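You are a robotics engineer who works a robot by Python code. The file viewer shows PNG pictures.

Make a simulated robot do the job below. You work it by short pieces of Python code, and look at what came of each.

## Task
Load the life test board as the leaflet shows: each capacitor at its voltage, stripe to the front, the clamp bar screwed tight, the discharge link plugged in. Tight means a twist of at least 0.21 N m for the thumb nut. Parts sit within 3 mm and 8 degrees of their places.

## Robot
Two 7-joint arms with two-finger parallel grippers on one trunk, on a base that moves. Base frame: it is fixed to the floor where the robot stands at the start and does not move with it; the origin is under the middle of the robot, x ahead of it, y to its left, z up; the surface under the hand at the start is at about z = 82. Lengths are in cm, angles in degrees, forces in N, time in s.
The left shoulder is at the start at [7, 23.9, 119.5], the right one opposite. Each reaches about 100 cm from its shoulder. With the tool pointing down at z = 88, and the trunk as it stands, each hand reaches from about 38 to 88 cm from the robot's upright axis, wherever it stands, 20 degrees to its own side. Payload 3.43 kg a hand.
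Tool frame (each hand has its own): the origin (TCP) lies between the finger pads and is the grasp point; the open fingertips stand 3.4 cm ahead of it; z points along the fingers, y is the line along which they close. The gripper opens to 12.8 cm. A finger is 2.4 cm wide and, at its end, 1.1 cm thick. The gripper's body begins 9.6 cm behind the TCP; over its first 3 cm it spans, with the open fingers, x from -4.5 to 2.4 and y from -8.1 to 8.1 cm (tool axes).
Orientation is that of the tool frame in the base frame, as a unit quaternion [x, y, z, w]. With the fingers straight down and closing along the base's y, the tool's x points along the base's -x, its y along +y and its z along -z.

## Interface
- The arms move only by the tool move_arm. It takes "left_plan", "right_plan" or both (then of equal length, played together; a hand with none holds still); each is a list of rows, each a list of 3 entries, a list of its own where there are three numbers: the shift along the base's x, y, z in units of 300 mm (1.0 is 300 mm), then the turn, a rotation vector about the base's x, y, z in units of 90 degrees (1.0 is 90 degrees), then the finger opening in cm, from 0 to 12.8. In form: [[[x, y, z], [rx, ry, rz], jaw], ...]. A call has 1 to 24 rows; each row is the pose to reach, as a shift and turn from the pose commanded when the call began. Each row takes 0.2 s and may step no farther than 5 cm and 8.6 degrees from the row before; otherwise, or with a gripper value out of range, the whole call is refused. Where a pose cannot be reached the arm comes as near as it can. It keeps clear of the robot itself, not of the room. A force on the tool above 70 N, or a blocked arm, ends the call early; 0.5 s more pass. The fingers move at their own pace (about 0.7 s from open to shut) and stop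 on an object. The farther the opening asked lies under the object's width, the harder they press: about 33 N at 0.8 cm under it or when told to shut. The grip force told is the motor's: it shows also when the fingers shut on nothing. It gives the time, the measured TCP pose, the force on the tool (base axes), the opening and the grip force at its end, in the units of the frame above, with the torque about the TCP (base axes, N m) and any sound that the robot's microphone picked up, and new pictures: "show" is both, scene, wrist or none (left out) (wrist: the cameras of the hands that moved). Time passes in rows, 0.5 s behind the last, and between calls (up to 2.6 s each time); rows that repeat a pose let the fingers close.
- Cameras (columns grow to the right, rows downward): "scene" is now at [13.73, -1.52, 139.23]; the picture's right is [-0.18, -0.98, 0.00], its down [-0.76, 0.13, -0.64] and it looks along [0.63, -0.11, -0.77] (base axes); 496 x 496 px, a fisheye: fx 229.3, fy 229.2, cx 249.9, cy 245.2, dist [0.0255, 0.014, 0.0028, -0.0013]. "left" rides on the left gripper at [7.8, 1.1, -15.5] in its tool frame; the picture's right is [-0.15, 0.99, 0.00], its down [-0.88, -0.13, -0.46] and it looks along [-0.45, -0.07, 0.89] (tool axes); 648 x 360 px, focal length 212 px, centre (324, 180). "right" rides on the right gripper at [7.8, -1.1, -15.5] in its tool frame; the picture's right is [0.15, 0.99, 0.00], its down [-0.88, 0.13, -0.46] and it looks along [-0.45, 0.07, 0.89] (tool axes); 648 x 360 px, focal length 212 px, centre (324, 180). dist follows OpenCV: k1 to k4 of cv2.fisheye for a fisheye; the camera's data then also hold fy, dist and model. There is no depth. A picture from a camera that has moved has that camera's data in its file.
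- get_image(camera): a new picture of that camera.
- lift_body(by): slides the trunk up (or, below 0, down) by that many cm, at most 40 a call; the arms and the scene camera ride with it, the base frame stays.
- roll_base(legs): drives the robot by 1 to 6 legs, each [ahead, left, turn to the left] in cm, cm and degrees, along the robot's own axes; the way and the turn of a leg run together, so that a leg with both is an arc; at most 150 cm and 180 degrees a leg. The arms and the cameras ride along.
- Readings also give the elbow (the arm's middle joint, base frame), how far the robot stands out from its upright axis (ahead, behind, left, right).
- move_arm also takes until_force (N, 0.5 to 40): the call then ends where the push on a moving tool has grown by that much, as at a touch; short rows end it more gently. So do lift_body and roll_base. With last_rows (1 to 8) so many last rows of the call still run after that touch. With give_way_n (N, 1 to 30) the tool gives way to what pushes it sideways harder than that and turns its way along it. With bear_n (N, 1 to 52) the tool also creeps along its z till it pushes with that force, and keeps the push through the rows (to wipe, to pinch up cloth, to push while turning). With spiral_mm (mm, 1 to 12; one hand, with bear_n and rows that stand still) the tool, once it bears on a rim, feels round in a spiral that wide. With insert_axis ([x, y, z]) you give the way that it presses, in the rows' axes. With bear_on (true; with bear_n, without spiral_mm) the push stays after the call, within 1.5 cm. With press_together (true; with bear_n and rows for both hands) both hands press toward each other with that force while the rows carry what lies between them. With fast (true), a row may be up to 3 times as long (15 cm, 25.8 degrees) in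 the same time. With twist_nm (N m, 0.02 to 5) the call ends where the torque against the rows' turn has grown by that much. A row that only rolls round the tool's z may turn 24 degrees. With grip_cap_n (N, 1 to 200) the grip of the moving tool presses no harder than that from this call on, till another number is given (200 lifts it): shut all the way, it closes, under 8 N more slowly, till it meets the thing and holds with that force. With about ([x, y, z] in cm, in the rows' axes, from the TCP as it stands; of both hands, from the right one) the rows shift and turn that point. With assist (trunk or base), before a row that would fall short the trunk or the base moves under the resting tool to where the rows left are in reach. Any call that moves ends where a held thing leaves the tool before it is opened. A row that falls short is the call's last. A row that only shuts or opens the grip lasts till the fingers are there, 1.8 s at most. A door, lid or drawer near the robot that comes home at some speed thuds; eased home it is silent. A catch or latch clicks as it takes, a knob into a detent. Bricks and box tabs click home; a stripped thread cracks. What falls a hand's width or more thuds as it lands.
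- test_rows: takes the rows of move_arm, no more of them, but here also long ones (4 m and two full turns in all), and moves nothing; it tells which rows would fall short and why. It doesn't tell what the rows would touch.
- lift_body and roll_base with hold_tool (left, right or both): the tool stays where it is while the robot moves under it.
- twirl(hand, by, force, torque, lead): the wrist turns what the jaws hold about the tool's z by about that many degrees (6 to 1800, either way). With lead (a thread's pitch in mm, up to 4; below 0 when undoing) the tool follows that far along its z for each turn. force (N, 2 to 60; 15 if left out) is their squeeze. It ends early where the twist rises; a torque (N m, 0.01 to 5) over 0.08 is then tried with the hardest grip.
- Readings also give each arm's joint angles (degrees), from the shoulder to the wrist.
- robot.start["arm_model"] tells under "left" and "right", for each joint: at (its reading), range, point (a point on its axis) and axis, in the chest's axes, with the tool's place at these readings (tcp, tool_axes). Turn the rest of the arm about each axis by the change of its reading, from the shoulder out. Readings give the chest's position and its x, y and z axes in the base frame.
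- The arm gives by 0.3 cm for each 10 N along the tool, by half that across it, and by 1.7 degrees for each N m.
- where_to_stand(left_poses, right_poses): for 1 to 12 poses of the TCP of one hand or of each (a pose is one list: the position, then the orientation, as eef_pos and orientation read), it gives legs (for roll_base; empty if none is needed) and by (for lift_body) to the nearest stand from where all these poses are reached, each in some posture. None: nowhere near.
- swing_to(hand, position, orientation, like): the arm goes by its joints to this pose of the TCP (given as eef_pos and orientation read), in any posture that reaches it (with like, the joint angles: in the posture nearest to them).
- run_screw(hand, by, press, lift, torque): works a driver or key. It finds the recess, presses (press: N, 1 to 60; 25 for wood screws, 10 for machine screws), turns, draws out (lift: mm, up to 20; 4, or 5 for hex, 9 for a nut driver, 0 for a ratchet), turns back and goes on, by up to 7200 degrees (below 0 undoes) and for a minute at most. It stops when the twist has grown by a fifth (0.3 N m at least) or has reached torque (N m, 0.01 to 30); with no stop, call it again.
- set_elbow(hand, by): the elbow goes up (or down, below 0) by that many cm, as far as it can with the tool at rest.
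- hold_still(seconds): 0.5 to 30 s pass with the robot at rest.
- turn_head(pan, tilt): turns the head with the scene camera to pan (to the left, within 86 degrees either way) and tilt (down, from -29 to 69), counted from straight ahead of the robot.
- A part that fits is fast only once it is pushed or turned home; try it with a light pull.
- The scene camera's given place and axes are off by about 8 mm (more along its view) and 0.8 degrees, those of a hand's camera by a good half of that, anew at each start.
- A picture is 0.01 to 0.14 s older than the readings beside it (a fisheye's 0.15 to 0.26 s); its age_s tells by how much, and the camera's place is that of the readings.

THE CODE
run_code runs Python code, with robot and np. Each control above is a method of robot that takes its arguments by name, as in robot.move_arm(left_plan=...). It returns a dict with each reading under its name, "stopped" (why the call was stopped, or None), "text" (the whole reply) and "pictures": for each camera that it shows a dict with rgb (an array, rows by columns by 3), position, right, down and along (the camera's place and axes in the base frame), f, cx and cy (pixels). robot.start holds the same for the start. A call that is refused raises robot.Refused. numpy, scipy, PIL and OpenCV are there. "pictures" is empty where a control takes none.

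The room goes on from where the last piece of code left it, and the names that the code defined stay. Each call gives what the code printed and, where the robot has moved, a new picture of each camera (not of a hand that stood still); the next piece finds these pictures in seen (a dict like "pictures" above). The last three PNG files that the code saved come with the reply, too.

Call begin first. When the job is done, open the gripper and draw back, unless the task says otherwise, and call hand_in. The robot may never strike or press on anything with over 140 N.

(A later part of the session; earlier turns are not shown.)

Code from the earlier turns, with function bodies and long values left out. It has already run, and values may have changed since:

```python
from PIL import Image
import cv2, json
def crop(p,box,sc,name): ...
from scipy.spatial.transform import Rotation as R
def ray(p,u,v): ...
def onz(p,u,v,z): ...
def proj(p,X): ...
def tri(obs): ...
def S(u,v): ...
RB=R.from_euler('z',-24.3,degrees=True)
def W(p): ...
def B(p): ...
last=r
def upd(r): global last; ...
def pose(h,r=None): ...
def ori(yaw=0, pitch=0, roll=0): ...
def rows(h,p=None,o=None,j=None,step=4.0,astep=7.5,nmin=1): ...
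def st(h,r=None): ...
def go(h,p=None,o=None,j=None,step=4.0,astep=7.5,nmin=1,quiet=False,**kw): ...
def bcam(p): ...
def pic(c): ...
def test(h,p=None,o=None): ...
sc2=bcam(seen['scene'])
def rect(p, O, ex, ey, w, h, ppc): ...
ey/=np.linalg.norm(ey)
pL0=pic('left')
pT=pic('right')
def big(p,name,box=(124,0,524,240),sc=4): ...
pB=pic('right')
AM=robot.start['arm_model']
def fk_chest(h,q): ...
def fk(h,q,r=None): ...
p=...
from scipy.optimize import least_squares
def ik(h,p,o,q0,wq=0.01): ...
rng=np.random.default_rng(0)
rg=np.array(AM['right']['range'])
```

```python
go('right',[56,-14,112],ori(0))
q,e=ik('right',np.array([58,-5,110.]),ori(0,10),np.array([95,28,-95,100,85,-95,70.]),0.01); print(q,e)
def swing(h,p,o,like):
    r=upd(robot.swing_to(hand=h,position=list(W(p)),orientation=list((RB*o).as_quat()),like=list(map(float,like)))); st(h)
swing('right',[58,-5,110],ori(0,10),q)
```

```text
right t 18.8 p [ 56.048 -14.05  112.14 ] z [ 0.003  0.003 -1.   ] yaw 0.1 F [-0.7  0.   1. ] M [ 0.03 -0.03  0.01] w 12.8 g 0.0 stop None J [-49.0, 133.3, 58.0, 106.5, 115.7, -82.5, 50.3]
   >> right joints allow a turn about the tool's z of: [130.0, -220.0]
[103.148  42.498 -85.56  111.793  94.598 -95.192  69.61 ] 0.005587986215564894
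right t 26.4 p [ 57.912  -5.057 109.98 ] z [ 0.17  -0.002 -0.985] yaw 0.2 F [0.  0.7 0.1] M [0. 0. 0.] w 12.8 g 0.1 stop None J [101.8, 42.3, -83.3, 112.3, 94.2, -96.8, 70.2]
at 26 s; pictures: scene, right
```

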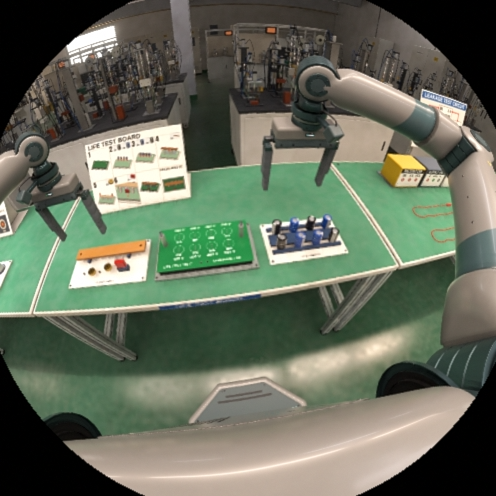

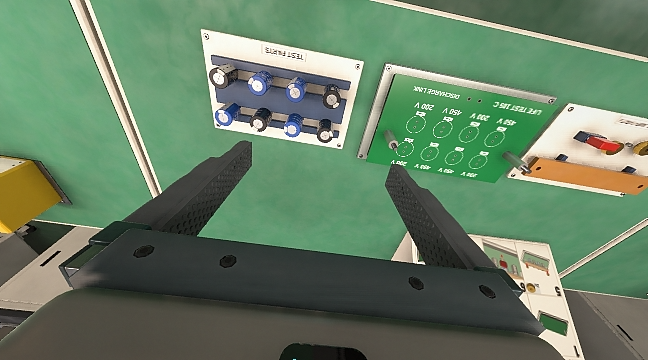

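```python
views=[]
def snap(h='right'):
    r=upd(robot.hold_still(seconds=0.5))
    p=pic(h); p['tp'],p['to']=pose(h); p['w']=r[h+'_width']; return p
for pos,o in [([66,19,97.5],ori(0)),([62,12,98],ori(0)),([64,19,98],ori(45)),([61,22,98],ori(90)),([64,16,98],ori(-40)),([60,14,98],ori(-80)),([67,19,104],ori(0,10))]:
    go('right',pos,o); views.append(snap())
big(views[0],'a.png'); big(views[3],'b.png'); big(views[5],'c.png')
```

```text
right t 28.6 p [66.068 19.089 97.41 ] z [ 0.002 -0.002 -1.   ] yaw -0.2 F [ 0.6 -0.9 -0.7] M [-0.02  0.01  0.01] w 12.8 g 0.0 stop None J [90.3, 7.1, -88.1, 75.3, 89.4, -91.8, 68.2]
   >> right joints allow a turn about the tool's z of: [100.0, -240.0]
right t 30.8 p [62.032 11.77  97.96 ] z [ 0.002  0.002 -1.   ] yaw -0.0 F [ 0.  -0.1 -0.4] M [ 0.02 -0.02 -0.01] w 12.8 g 0.0 stop None J [91.8, 18.6, -89.1, 91.8, 91.4, -91.1, 73.3]
   >> right joints allow a turn about the tool's z of: [100.0, -240.0]
right t 33.4 p [63.981 19.046 97.97 ] z [ 0.006 -0.001 -1.   ] yaw 45.0 F [ 0.5 -0.4  0.2] M [0.   0.02 0.02] w 12.8 g 0.1 stop None J [91.0, 8.5, -87.9, 80.4, 90.1, -92.2, 26.8]
   >> right joints allow a turn about the tool's z of: [140.0, -190.0]
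right t 35.9 p [61.149 22.014 98.08 ] z [ 0.002 -0.001 -1.   ] yaw 90.0 F [ 0.2 -0.2 -0.3] M [-0.01  0.02  0.01] w 12.8 g 0.1 stop None J [91.5, 6.1, -87.7, 83.3, 90.9, -92.4, -12.7]
   >> right joints allow a turn about the tool's z of: [180.0, -150.0]
right t 40.5 p [63.779 15.993 97.98 ] z [ 0.002 -0.002 -1.   ] yaw -40.1 F [0.2 0.4 0.2] M [-0.01 -0.    0.01] w 12.8 g 0.0 stop None J [92.3, 12.3, -89.3, 83.7, 91.8, -91.3, 111.6]
   >> right joints allow a turn about the tool's z of: [60.0, -280.0]
right t 42.8 p [60.083 14.094 98.03 ] z [ 0.005 -0.003 -1.   ] yaw -79.8 F [ 0.1  0.4 -0.6] M [-0.04  0.01  0.03] w 12.8 g 0.1 stop None J [92.0, 16.7, -89.3, 94.0, 91.5, -91.1, 157.0]
   >> right joints allow a turn about the tool's z of: [10.0, -320.0]
right t 46.1 p [ 67.078  18.942 103.99 ] z [ 0.166 -0.003 -0.986] yaw -0.3 F [ 0.5 -0.6 -0.3] M [-0.04 -0.01  0.04] w 12.8 g 0.2 stop None J [97.4, 8.8, -88.6, 81.3, 87.3, -90.6, 72.6]
   >> right joints allow a turn about the tool's z of: [100.0, -240.0]
at 47 s; pictures: scene, right, a.png, b.png, c.png
```

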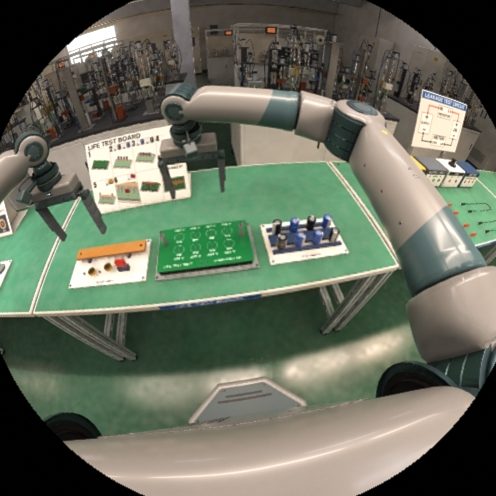

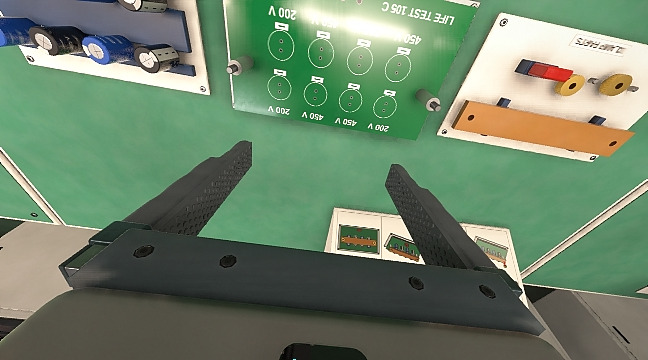

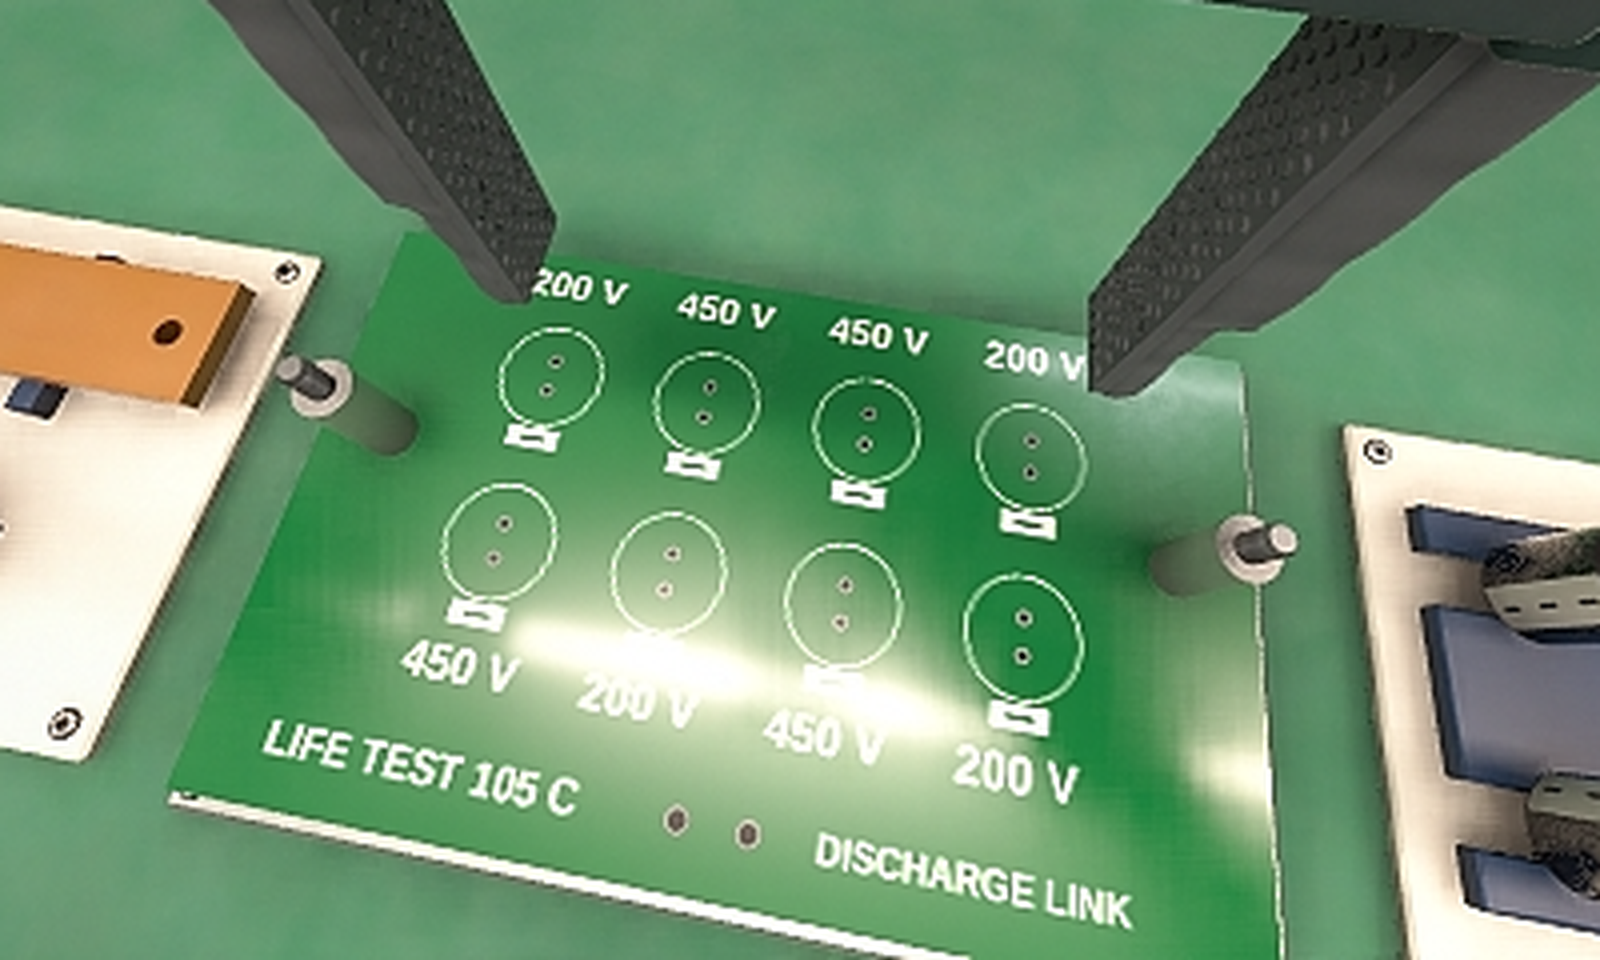

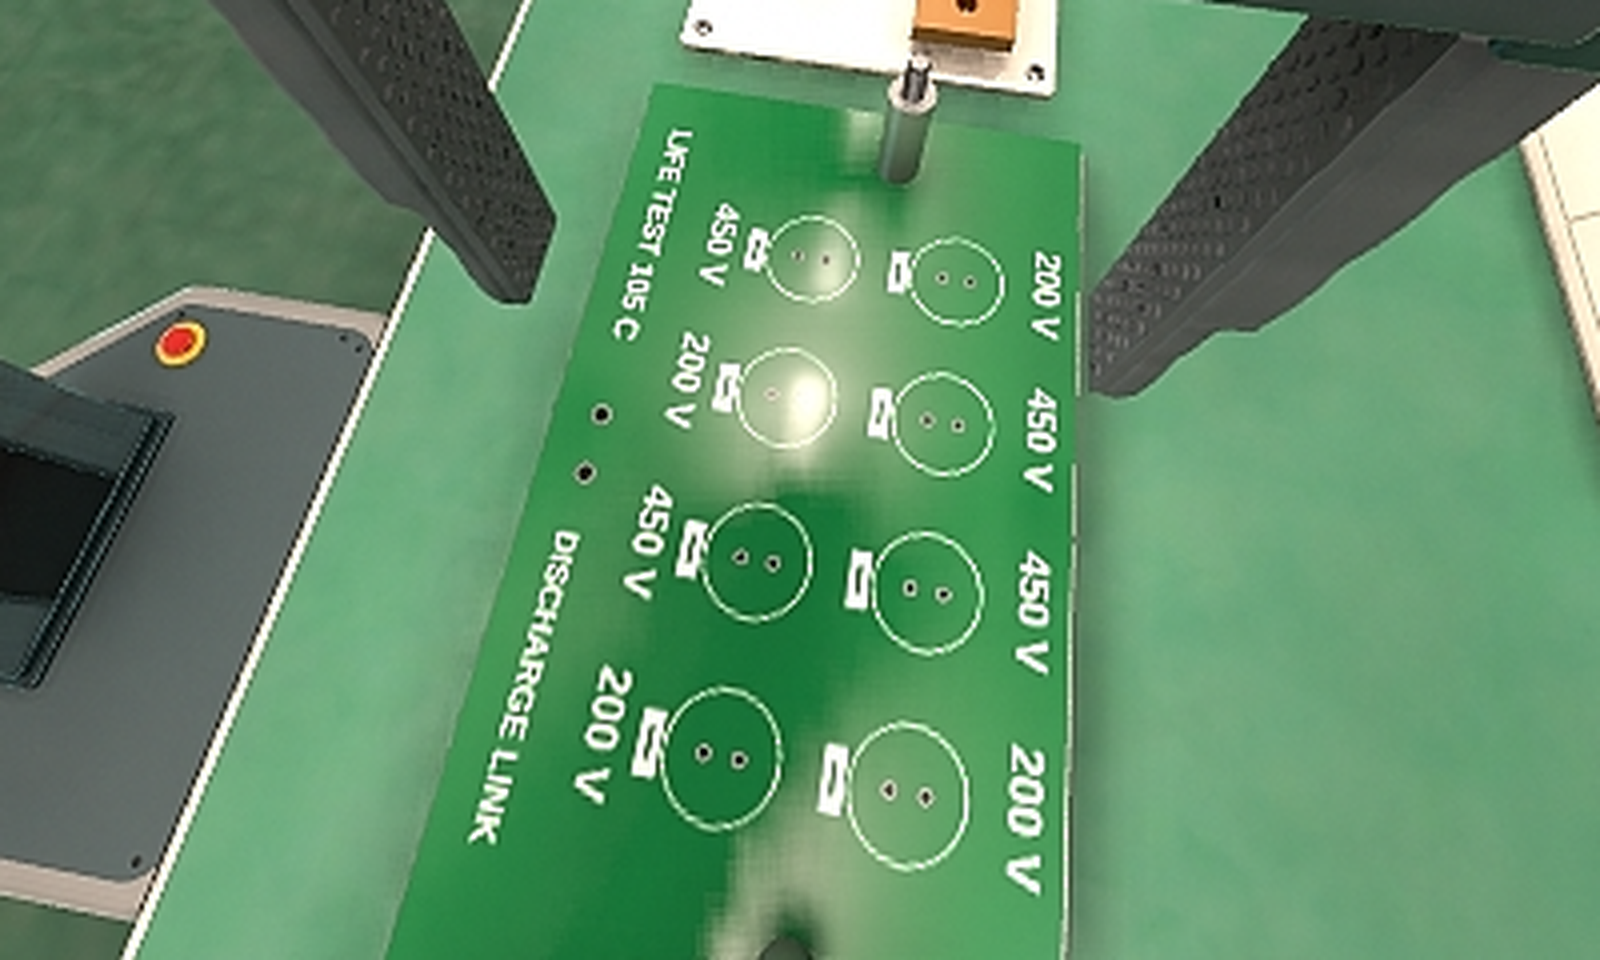

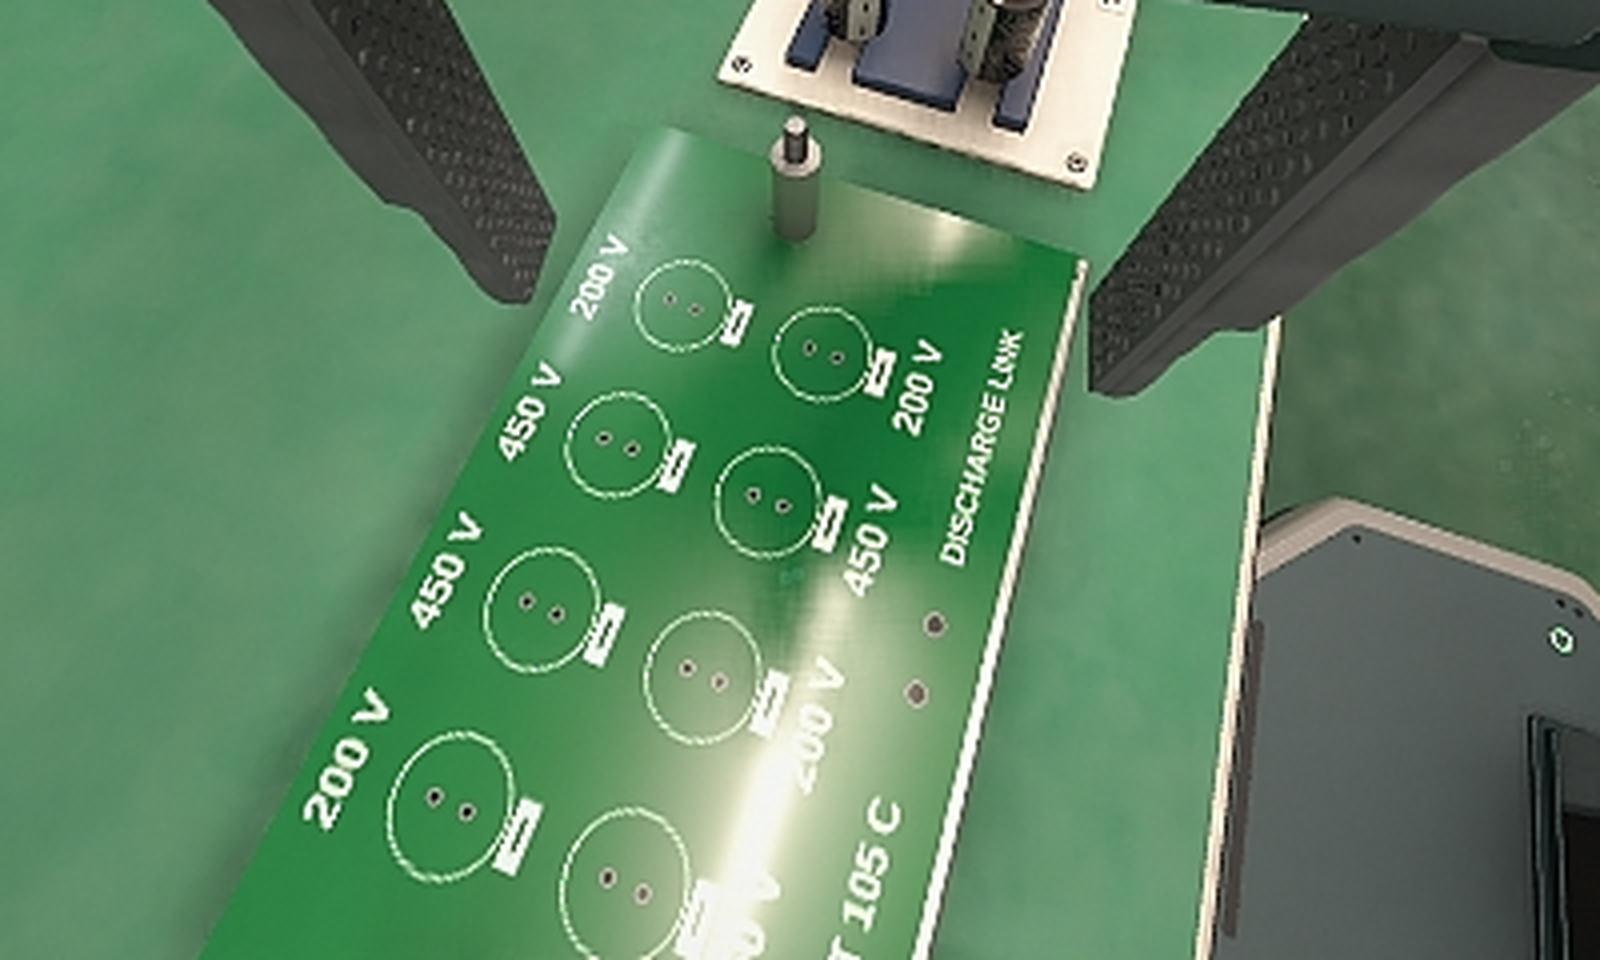

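```python
def U(X,Y): return (524-X/4,240-Y/4)
# holes: B1..B4,F1..F4 from left to right; a = far hole, b = near hole
o0={'B1a':(556,361),'B1b':(547,389),'B2a':(710,386),'B2b':(703,416),'B3a':(869,413),'B3b':(864,443),'B4a':(1031,440),'B4b':(1030,472),
'F1a':(504,523),'F1b':(493,558),'F2a':(672,553),'F2b':(664,589),'F3a':(845,585),'F3b':(840,622),'F4a':(1024,618),'F4b':(1022,656),'L1':(676,820),'L2':(748,834),'PL':(291,369),'PR':(1283,540)}
o3={'B1a':(969,282),'B1b':(941,277),'B2a':(958,425),'B2b':(927,420),'B3a':(943,594),'B3b':(910,588),'B4a':(926,796),'B4b':(888,789),
'F1a':(826,260),'F1b':(797,255),'F2b':(771,394),'F3a':(773,563),'F3b':(740,556),'F4a':(739,760),'F4b':(703,752),'L1':(601,414),'L2':(585,472),'PL':(919,62)}
o5={'B1a':(434,796),'B1b':(467,811),'B2a':(526,601),'B2b':(556,613),'B3a':(603,437),'B3b':(632,448),'B4a':(669,298),'B4b':(695,309),
'F1a':(607,877),'F1b':(643,893),'F2a':(687,667),'F2b':(719,681),'F3a':(752,494),'F3b':(783,505),'F4a':(809,347),'F4b':(837,357),'L1':(917,693),'L2':(934,624),'PR':(795,125)}
obs=[(i,k,*U(*v)) for i,o in ((0,o0),(3,o3),(5,o5)) for k,v in o.items()]
def camtool(p):
    Rc=R.from_matrix(np.stack([p['right'],p['down'],p['along']],1))
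    return p['to'].inv().apply(p['position']-p['tp']), p['to'].inv()*Rc
for v in views: t,Rc=camtool(v); print(t,Rc.as_rotvec(degrees=True))
t0,Rc0=camtool(views[0])
HE={'right':(t0,Rc0,212.1)}
def cal(p,he=None,h='right'):
    t,Rc,f=he or HE[h]; q=dict(p); M=(p['to']*Rc).as_matrix()
    q['position']=p['tp']+p['to'].apply(t); q['right'],q['down'],q['along']=M.T; q['f']=f
    return q
def bundle(views,obs,t0,Rc0,fitf=False):
    names=sorted({o[1] for o in obs})
    X0=np.array([tri([(cal(views[i],(t0,Rc0,212.1)),u,v) for i,k,u,v in obs if k==n])[0] for n in names])
    def f(x):
        he=(t0+x[:3],Rc0*R.from_rotvec(x[3:6],degrees=True),212.1+(x[6] if fitf else 0)); X=x[7:].reshape(-1,3)
        cs=[cal(v,he) for v in views]
        return np.r_[np.concatenate([proj(cs[i],X[names.index(k)])[0]-[u,v] for i,k,u,v in obs]),x[:3]/0.4*0.3,x[3:6]/0.5*0.3,x[6]*0.1]
    s_=least_squares(f,np.r_[np.zeros(7),X0.ravel()]); x=s_.x
    print('dt',x[:3],'dr',x[3:6],'df',x[6],'rms',np.sqrt(np.mean(s_.fun[:-7]**2)))
    return (t0+x[:3],Rc0*R.from_rotvec(x[3:6],degrees=True),212.1+(x[6] if fitf else 0)),dict(zip(names,x[7:].reshape(-1,3))),s_.fun[:-7].reshape(-1,2)
he,H,res=bundle(views,obs,t0,Rc0)
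for k,v in H.items(): print(k,v)
```

```text
[  7.785  -1.093 -15.485] [-22.266 -19.346  79.928]
[  7.875  -0.991 -15.424] [-22.271 -19.283  80.069]
[  7.724  -1.081 -15.65 ] [-22.454 -19.257  79.793]
[  7.717  -0.886 -15.56 ] [-22.466 -19.419  79.904]
[  7.804  -0.955 -15.581] [-22.201 -19.268  79.946]
[  7.747  -1.159 -15.524] [-22.196 -19.303  79.794]
[  7.787  -1.09  -15.715] [-22.435 -19.393  79.751]
dt [ 0.011  0.145 -0.079] dr [-0.037  0.452 -1.423] df 2.886666096231673e-16 rms 0.10529011064734671
B1a [66.16  27.79  85.596]
B1b [65.124 27.764 85.677]
B2a [66.224 22.492 85.498]
B2b [65.182 22.477 85.551]
B3a [66.22  17.146 85.569]
B3b [65.203 17.152 85.52 ]
B4a [66.218 11.86  85.664]
B4b [65.198 11.838 85.526]
F1a [60.868 27.831 85.443]
F1b [59.804 27.776 85.598]
F2a [60.836 22.437 85.894]
F2b [59.843 22.469 85.49 ]
F3a [60.904 17.142 85.436]
F3b [59.851 17.147 85.582]
F4a [60.909 11.785 85.442]
F4b [59.867 11.807 85.497]
L1 [54.294 20.769 85.482]
L2 [54.322 18.812 85.483]
PL [63.003 32.424 91.662]
PR [63.079  7.187 91.656]
at 47 s; pictures: none, as the robot has not moved
```

```python
for k in range(4):
    r=robot.get_image(camera='right'); 
    if k==0: print(r.keys(), r['text'])
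    p=bcam(r['pictures']['right']); 
    r2=robot.hold_still(seconds=0.5)
    p['tp'],p['to']=pose('right',r2); t,Rc=camtool(p)
    print(p['position'],p['along'],p['tp'],r2['right_orientation'],t,Rc.as_rotvec(degrees=True),r2['chest position'])
print(r['pictures']['right']['position'],r['pictures']['right']['along'].tolist())
```

```text
dict_keys(['stopped', 'text', 'taken', 'pictures']) taken
[ 56.804  17.979 118.19 ] [ 0.594  0.062 -0.802] [ 67.084  18.977 103.97 ] [0.212, 0.974, -0.019, 0.081] [  7.776  -1.085 -15.724] [-22.435 -19.393  79.751] [6.69, 13.51, 119.66]
[ 56.795  17.974 118.18 ] [ 0.594  0.062 -0.802] [ 67.088  18.968 103.97 ] [0.212, 0.974, -0.019, 0.081] [  7.791  -1.08  -15.716] [-22.43  -19.395  79.757] [6.69, 13.51, 119.66]
[ 56.795  17.974 118.19 ] [ 0.594  0.062 -0.802] [ 67.088  18.968 103.97 ] [0.212, 0.974, -0.019, 0.081] [  7.789  -1.08  -15.726] [-22.428 -19.398  79.764] [6.69, 13.51, 119.66]
[ 56.799  17.965 118.19 ] [ 0.594  0.062 -0.802] [ 67.088  18.968 103.97 ] [0.212, 0.974, -0.019, 0.081] [  7.785  -1.09  -15.725] [-22.431 -19.401  79.767] [6.69, 13.51, 119.66]
[ 59.16  -7.   118.19] [0.5674, -0.1879, -0.8017]
at 49 s; pictures: scene
```

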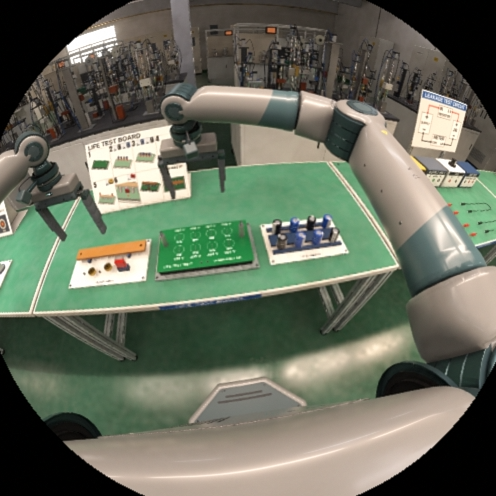

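```python
from scipy.ndimage import map_coordinates, gaussian_filter
def samp(img,uv): return map_coordinates(img,[uv[...,1]-0.5,uv[...,0]-0.5],order=1,mode='nearest')
def topview(p,x0,x1,y0,y1,z,ppc=50):
    # picture top = far (+x), left = +y ; pixel (c,r) -> x=x1-(r+.5)/ppc, y=y1-(c+.5)/ppc
    ys,xs=np.meshgrid(y1-(np.arange(int(round((y1-y0)*ppc)))+.5)/ppc,x1-(np.arange(int(round((x1-x0)*ppc)))+.5)/ppc)
    uv=(proj(p,np.stack([xs,ys,xs*0+z],-1).reshape(-1,3))-0.5).reshape(xs.shape+(2,)).astype(np.float32)
    return cv2.remap(p['rgb'],uv[...,0],uv[...,1],cv2.INTER_CUBIC)
def findhole(p,X,rin=0.09,rout=0.2,srch=0.4):
    ppc=100; w=srch+0.35
    im=topview(p,X[0]-w,X[0]+w,X[1]-w,X[1]+w,X[2],ppc).astype(np.float32).mean(2)
    n=int(0.3*ppc); yy,xx=np.mgrid[-n:n+1,-n:n+1]/ppc; rr=np.hypot(xx,yy)
    T=(-np.exp(-(rr/rin)**2/1.2)*1.0+0.55*np.exp(-((rr-rout)/0.06)**2)).astype(np.float32)
    m=cv2.matchTemplate(im,T,cv2.TM_CCOEFF_NORMED); r_,c_=np.unravel_index(m.argmax(),m.shape)
    Y=np.array([X[0]+w-(r_+n+.5)/ppc,X[1]+w-(c_+n+.5)/ppc,X[2]])
    return Y,m.max()
obs2=[]
for i,v in enumerate(views):
    c=cal(v,he); out=[]
    for k,X in H.items():
        if k[0]=='P': continue
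        X=np.array([X[0],X[1],85.55]); uv=proj(c,X)[0]
        if not(5<uv[0]<643 and 5<uv[1]<230): continue
        Y,sc_=findhole(c,X,*((0.17,0.3) if k[0]=='L' else (0.09,0.2)))
        if sc_>0.6: obs2.append((i,k,*proj(c,Y)[0])); out.append((Y-X)[:2])
    out=np.array(out); print(i,len(out),np.median(out,0),out.std(0))
obs2+= [o for o in obs if o[1][0]=='P']
print('tool'); he1,H1,res=bundle(views,obs2,t0,Rc0)
def fromcam(v):
    q=dict(v); Rc=R.from_matrix(np.stack([v['right'],v['down'],v['along']],1)); q['to']=Rc*Rc0.inv(); q['tp']=v['position']-q['to'].apply(t0); return q
print('cam'); he2,H2,res2=bundle([fromcam(v) for v in views],obs2,t0,Rc0)
print(np.abs(res).max(),np.abs(res2).max())
```

```text
0 18 [-0.025 -0.005] [0.017 0.023]
1 16 [0.015 0.165] [0.05  0.041]
2 18 [-0.105  0.06 ] [0.036 0.028]
3 17 [ 0.035 -0.025] [0.02  0.023]
4 18 [-0.08  -0.095] [0.021 0.024]
5 18 [-0.035  0.025] [0.02  0.025]
6 16 [-0.09 -0.07] [0.029 0.045]
tool
dt [0.005 0.247 0.074] dr [-0.194  0.181 -1.033] df -2.310680958122177e-19 rms 0.31753231120652203
cam
dt [ 0.002  0.267 -0.123] dr [ 0.135 -0.182 -0.328] df -2.476258907655859e-20 rms 0.2640346561502321
1.1047349086269946 0.9161363077310511
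at 49 s; pictures: none, as the robot has not moved
```

```python
ts=np.array([camtool(v)[0] for v in views]); Rs=R.concatenate([camtool(v)[1] for v in views])
tN=np.array([7.78,-1.06,-15.54]); RN=Rs.mean(); print(ts.mean(0),ts.std(0),(Rs*RN.inv()).as_rotvec(degrees=True).std(0))
def avg(v):
    q=dict(v); Rc=R.from_matrix(np.stack([v['right'],v['down'],v['along']],1)); o2=Rc*RN.inv()
    q['to']=R.concatenate([v['to'],o2]).mean(); p2=v['position']-q['to'].apply(tN); q['tp']=(v['tp']+p2)/2; return q
def bundle2(views,obs,t0,Rc0,sp=0.04,sr=0.07,su=0.15):
    names=sorted({o[1] for o in obs}); n=len(views)
    X0=np.array([tri([(cal(views[i],(t0,Rc0,212.1)),u,v) for i,k,u,v in obs if k==nm])[0] for nm in names])
    vi=np.array([o[0] for o in obs]); ki=np.array([names.index(o[1]) for o in obs]); uv=np.array([o[2:] for o in obs])
    def cams(x):
        he=(t0+x[:3],Rc0*R.from_rotvec(x[3:6],degrees=True),212.1); D=x[6:6+6*n].reshape(n,6); cs=[]
        for v,d in zip(views,D):
            q=dict(v); q['tp']=v['tp']+d[:3]; q['to']=R.from_rotvec(d[3:],degrees=True)*v['to']; cs.append(cal(q,he))
        return he,cs,D
    def f(x):
        he,cs,D=cams(x); X=x[6+6*n:].reshape(-1,3); r_=np.zeros_like(uv)
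        for i in range(n):
            if (vi==i).any(): r_[vi==i]=proj(cs[i],X[ki[vi==i]])-uv[vi==i]
        return np.r_[r_.ravel()/su,(D[:,:3]/sp).ravel(),(D[:,3:]/sr).ravel(),x[:3]/0.3,x[3:6]/0.4]
    s_=least_squares(f,np.r_[np.zeros(6+6*n),X0.ravel()],loss='soft_l1'); x=s_.x
    cov=np.linalg.inv(s_.jac.T@s_.jac); he,cs,D=cams(x)
    print('dt',x[:3],'dr',x[3:6],'sd',np.sqrt(np.diag(cov))[:6],'rms px',np.sqrt(np.mean(s_.fun[:uv.size]**2))*su,'D',D.std(0))
    return he,dict(zip(names,x[6+6*n:].reshape(-1,3))),cs
he,H,cs=bundle2([avg(v) for v in views],obs2,tN,RN)
HE['right']=he
for k,v in H.items(): print(k,v)
tv=[]
for pos,o in [([64,-12,96],ori(0)),([60,-6,96],ori(0,-10)),([60,-18,96],ori(0,-10)),([60,-10,96],ori(80)),([58,-16,96],ori(-70))]:
    go('right',pos,o); tv.append(snap())
big(tv[0],'a.png'); big(tv[3],'b.png'); big(tv[4],'c.png')
```

```text
[  7.777  -1.036 -15.563] [0.05  0.088 0.091] [0.063 0.097 0.1  ]
dt [-0.038  0.16   0.075] dr [ 0.051  0.101 -0.536] sd [0.064 0.068 0.227 0.121 0.18  0.278] rms px 0.11839659137098277 D [0.014 0.018 0.019 0.01  0.012 0.029]
B1a [66.104 27.524 86.121]
B1b [65.102 27.542 86.092]
B2a [66.047 22.328 86.063]
B2b [65.053 22.352 86.042]
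B3a [66.002 17.126 86.004]
B3b [64.976 17.147 86.091]
B4a [65.905 11.931 86.079]
B4b [64.923 11.94  85.997]
F1a [60.915 27.59  86.128]
F1b [59.906 27.61  86.108]
F2a [60.851 22.398 86.092]
F2b [59.845 22.412 86.087]
F3a [60.785 17.199 86.052]
F3b [59.771 17.208 86.063]
F4a [60.72  11.998 86.04 ]
F4b [59.711 12.005 86.031]
L1 [54.424 20.829 86.093]
L2 [54.4   18.929 86.084]
PL [63.051 31.858 92.378]
PR [62.704  7.667 92.419]
right t 51.0 p [ 63.704 -12.053  95.99 ] z [ 0.008  0.002 -1.   ] yaw 0.2 F [-0.3  0.2  0.1] M [ 0.01  0.03 -0.04] w 12.8 g 0.0 stop None J [89.6, 44.3, -90.0, 96.4, 89.2, -89.3, 51.9]
   >> right joints allow a turn about the tool's z of: [120.0, -220.0]
right t 53.2 p [60.253 -5.843 95.86 ] z [-0.18   0.004 -0.984] yaw 0.1 F [-0.6 -0.2 -0.1] M [0.04 0.02 0.  ] w 12.8 g 0.0 stop None J [88.8, 37.5, -89.3, 94.6, 97.6, -95.4, 57.4]
   >> right joints allow a turn about the tool's z of: [110.0, -230.0]
right t 55.1 p [ 59.991 -18.118  96.02 ] z [-0.173 -0.003 -0.985] yaw 0.1 F [ 0.8  1.  -0.1] M [-0.04 -0.01  0.01] w 12.8 g 0.1 stop None J [88.6, 49.3, -89.3, 93.9, 95.8, -96.7, 45.0]
   >> right joints allow a turn about the tool's z of: [130.0, -210.0]
right t 58.4 p [ 60.042 -10.042  96.14 ] z [-0.007  0.001 -1.   ] yaw 80.1 F [0.3 0.7 0.4] M [0.   0.   0.04] w 12.8 g 0.0 stop None J [86.6, 45.1, -86.8, 103.9, 88.0, -91.4, -21.4]
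   >> right joints allow a turn about the tool's z of: [190.0, -150.0]
right t 63.7 p [ 57.899 -16.353  95.88 ] z [-0.003 -0.003 -1.   ] yaw -70.3 F [-0.4  0.7  0.3] M [ 0.   -0.01  0.01] w 12.8 g 0.1 stop None J [84.9, 53.4, -84.4, 107.4, 87.4, -92.5, 124.2]
   >> right joints allow a turn about the tool's z of: [40.0, -290.0]
at 64 s; pictures: scene, right, a.png, b.png, c.png
```

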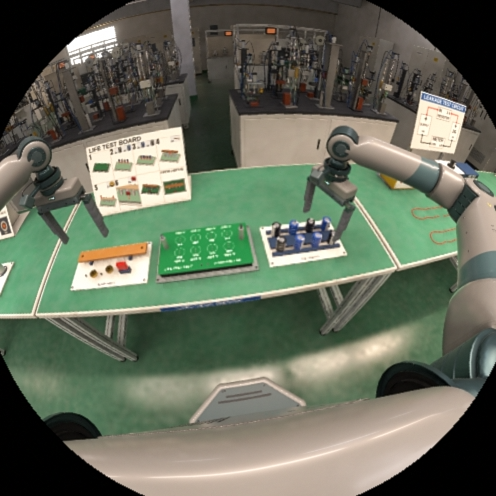

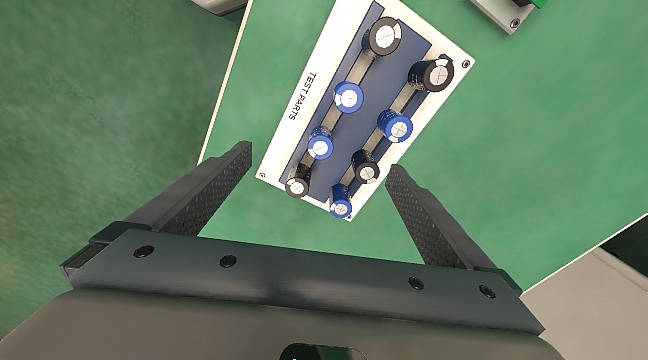

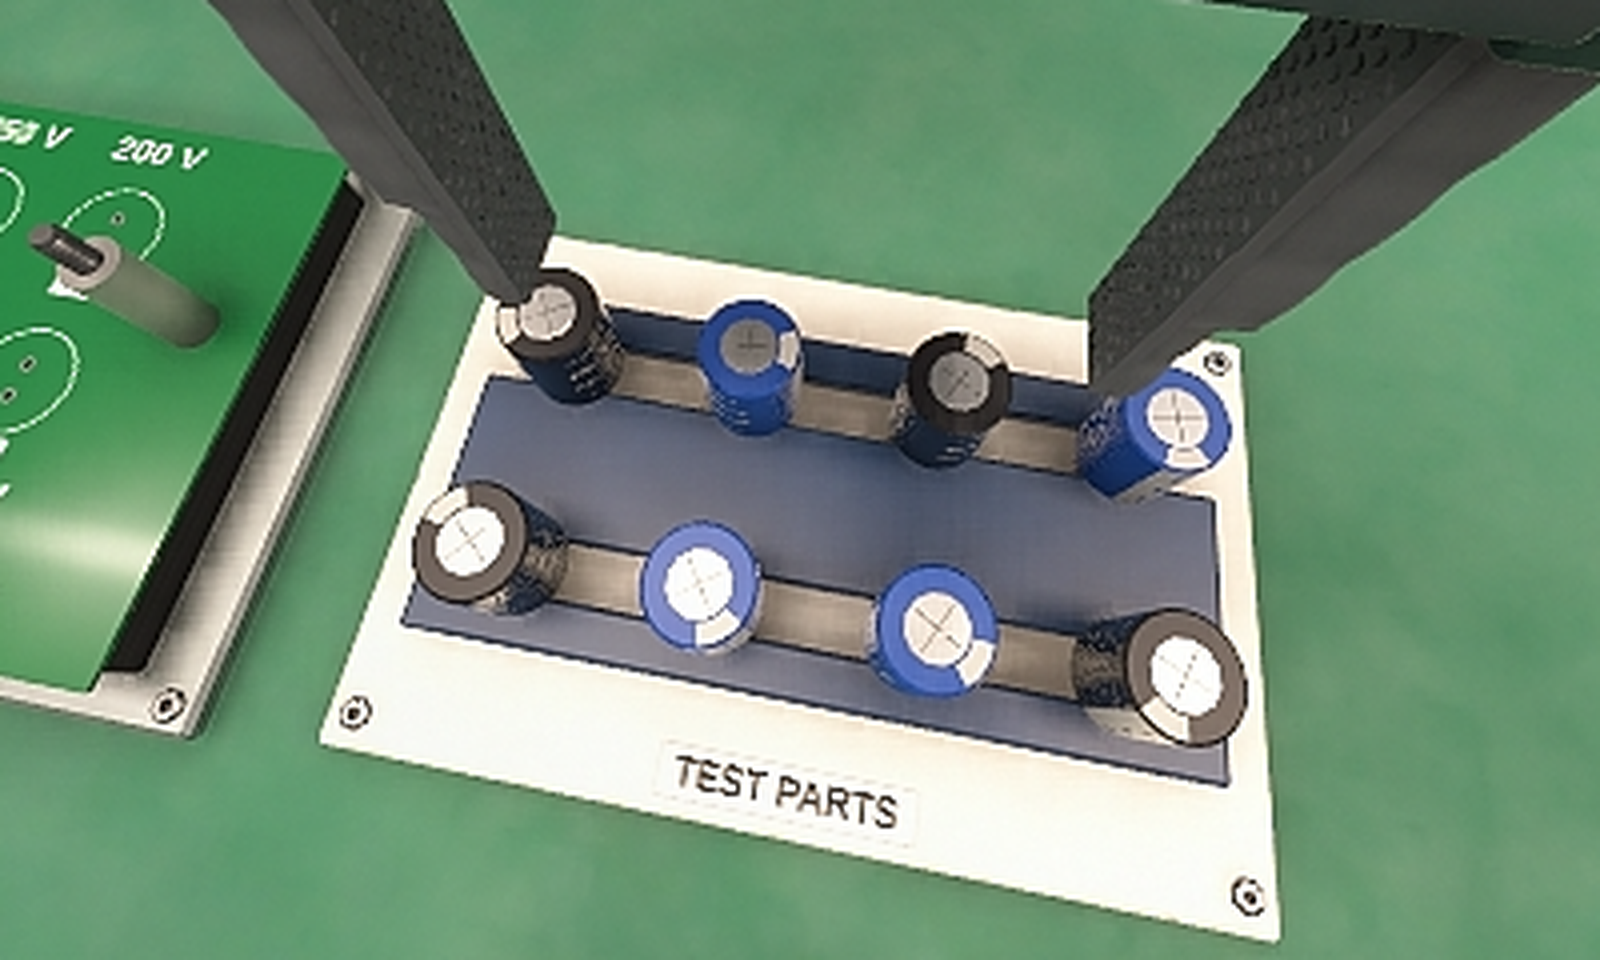

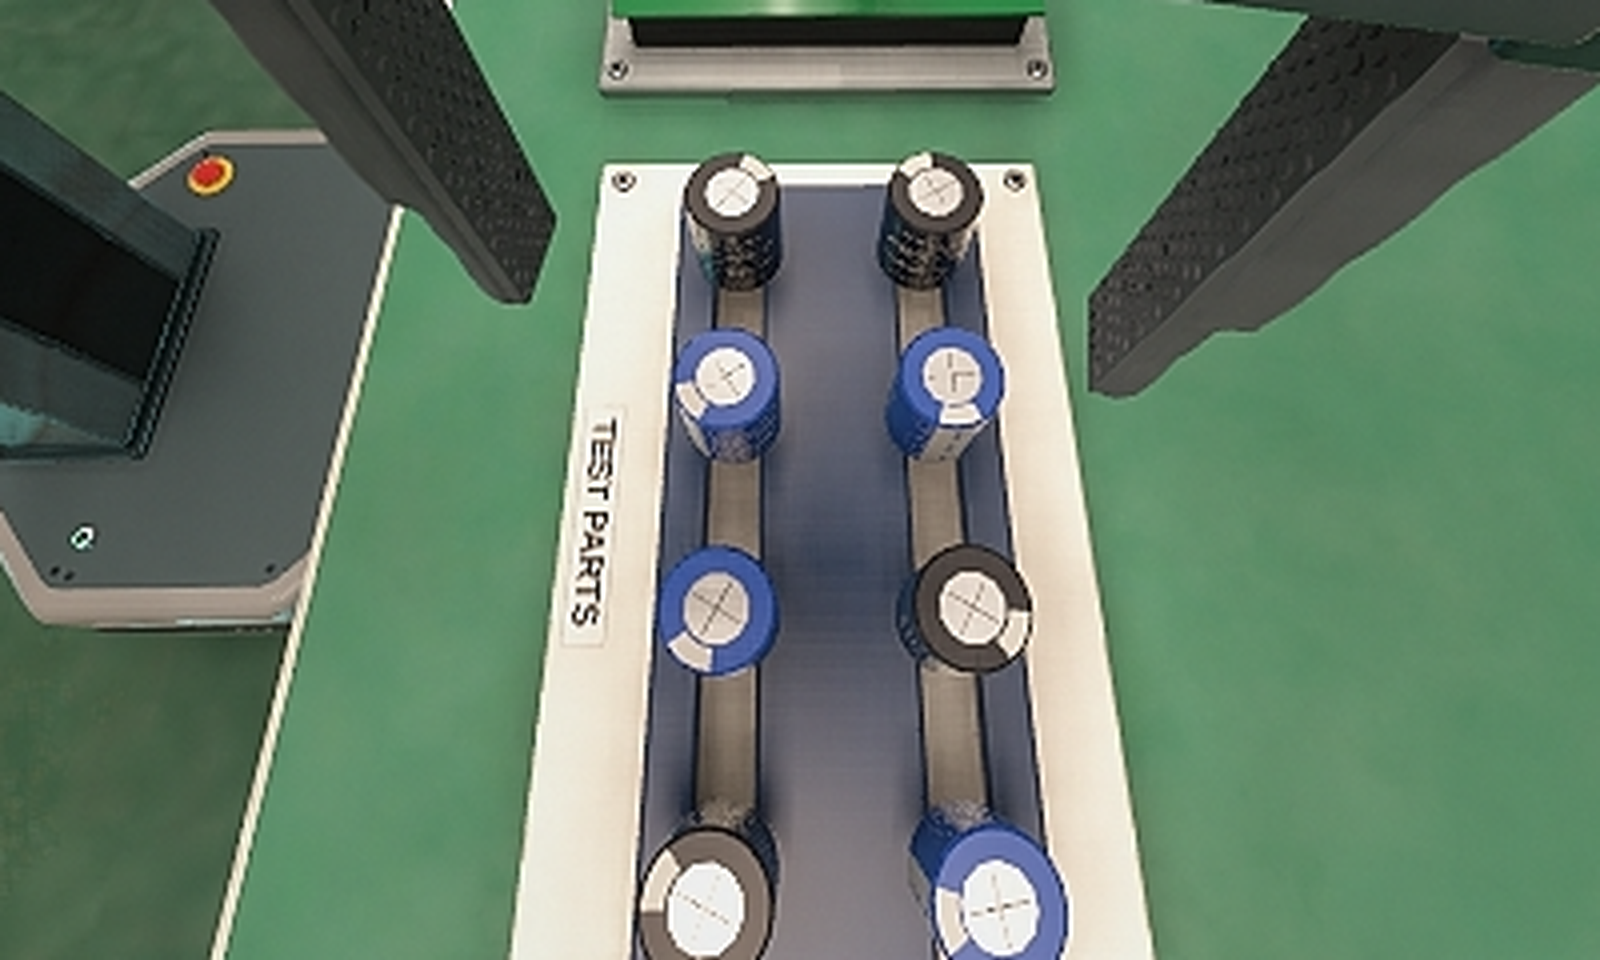

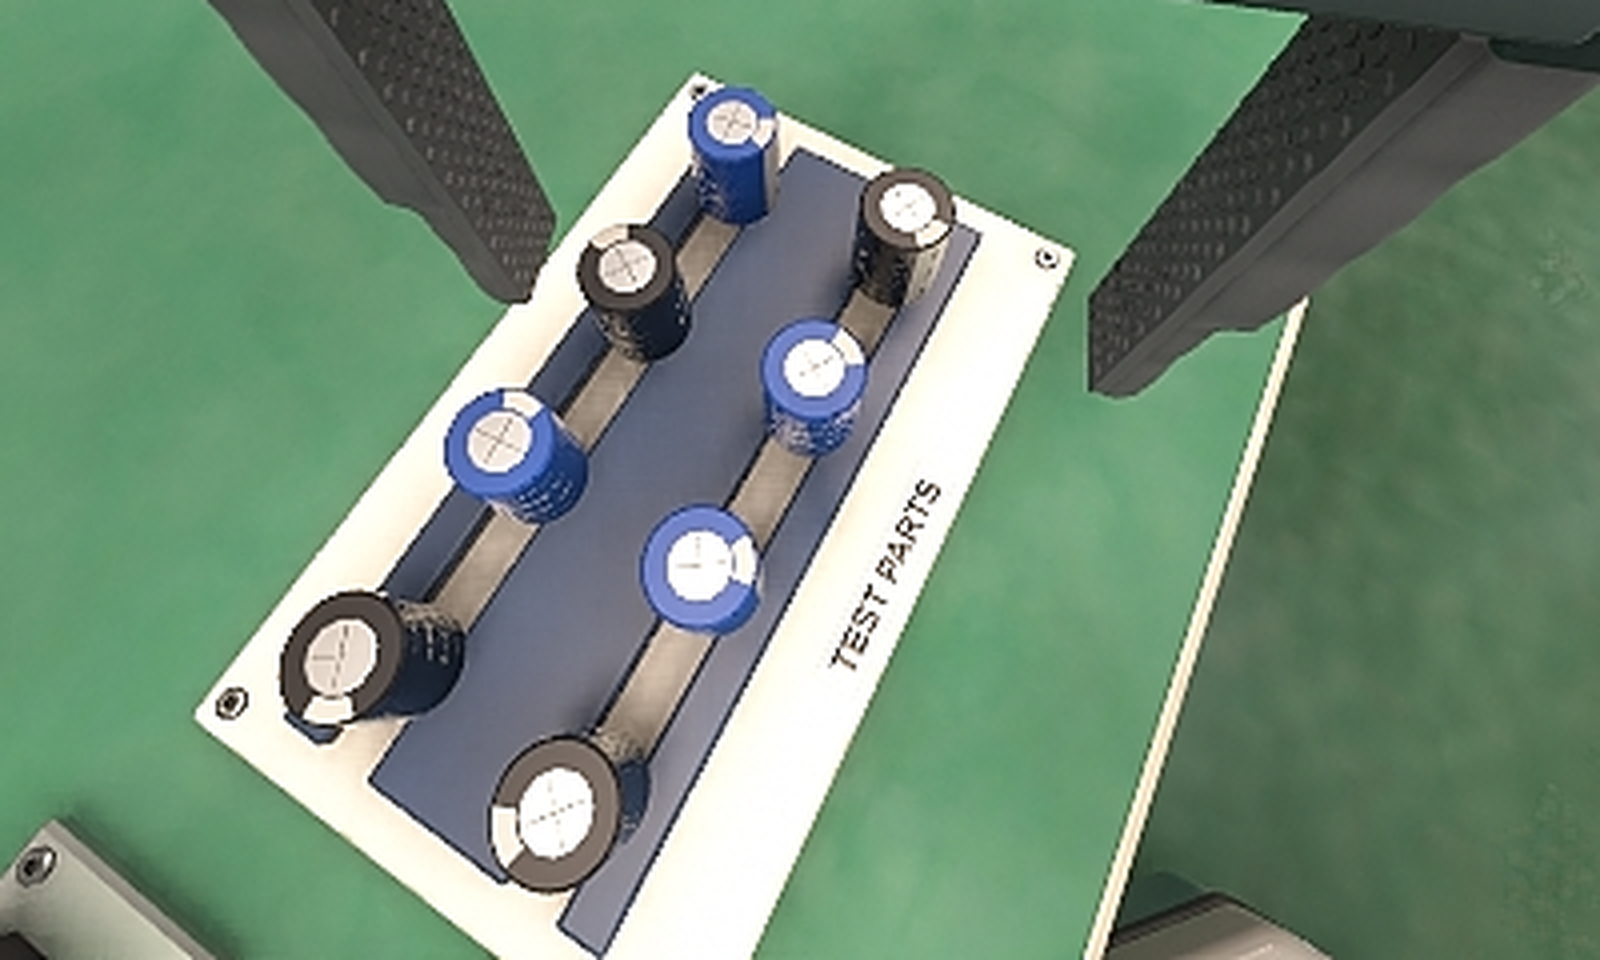

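```python
a0={'T1':(547,313),'T2':(748,345),'T3':(959,382),'T4':(1177,417),'T5':(470,540),'T6':(699,584),'T7':(937,628),'T8':(1187,677),'sFL':(354,713),'sFR':(1249,897),'sBR':(1216,361)}
a3={'T1':(934,190),'T2':(950,376),'T3':(974,606),'T4':(1000,908),'T5':(732,191),'T6':(725,376),'T7':(716,606),'T8':(705,909),'sFL':(623,181),'sBL':(1015,180)}
a4={'T1':(341,657),'T2':(498,440),'T3':(627,265),'T4':(732,121),'T5':(556,813),'T6':(699,566),'T7':(814,366),'T8':(906,206),'sFR':(1047,259),'sBL':(231,703),'sBR':(698,91)}
ob=[(7+i,k,*U(*v)) for i,o in ((0,a0),(3,a3),(4,a4)) for k,v in o.items()]
he,H,cs=bundle2([avg(v) for v in views+tv],obs2+ob,tN,RN); HE['right']=he
for k,v in H.items():
    if k[0] in 'TsP' or k in('B1a','F4b'): print(k,v)
zt=np.mean([H['T%d'%i][2] for i in range(1,9)])
rowsim=[]
for c in cs[7:]:
    rowsim.append(np.hstack([topview(c,H['T%d'%i][0]-2,H['T%d'%i][0]+2,H['T%d'%i][1]-2,H['T%d'%i][1]+2,zt,50) for i in range(1,9)]))
Image.fromarray(np.vstack(rowsim)).save('a.png')
```

```text
dt [-0.018  0.238  0.042] dr [-0.001 -0.003 -0.711] sd [0.055 0.051 0.221 0.101 0.155 0.258] rms px 0.12826810632313432 D [0.026 0.013 0.023 0.012 0.018 0.034]
B1a [66.071 27.504 86.225]
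F4b [59.728 12.017 86.15 ]
PL [63.002 31.809 92.486]
PR [62.723  7.704 92.523]
T1 [64.047 -4.415 89.057]
T2 [ 63.997 -10.286  89.091]
T3 [ 63.965 -16.19   88.986]
T4 [ 63.935 -22.131  88.906]
T5 [57.806 -4.32  88.982]
T6 [ 57.743 -10.203  88.886]
T7 [ 57.681 -16.096  89.121]
T8 [ 57.605 -22.05   88.936]
sBL [68.222 -0.885 83.708]
sBR [ 67.83  -25.465  84.142]
sFL [53.185 -0.583 83.536]
sFR [ 52.896 -25.834  83.131]
at 64 s; pictures: a.png
```

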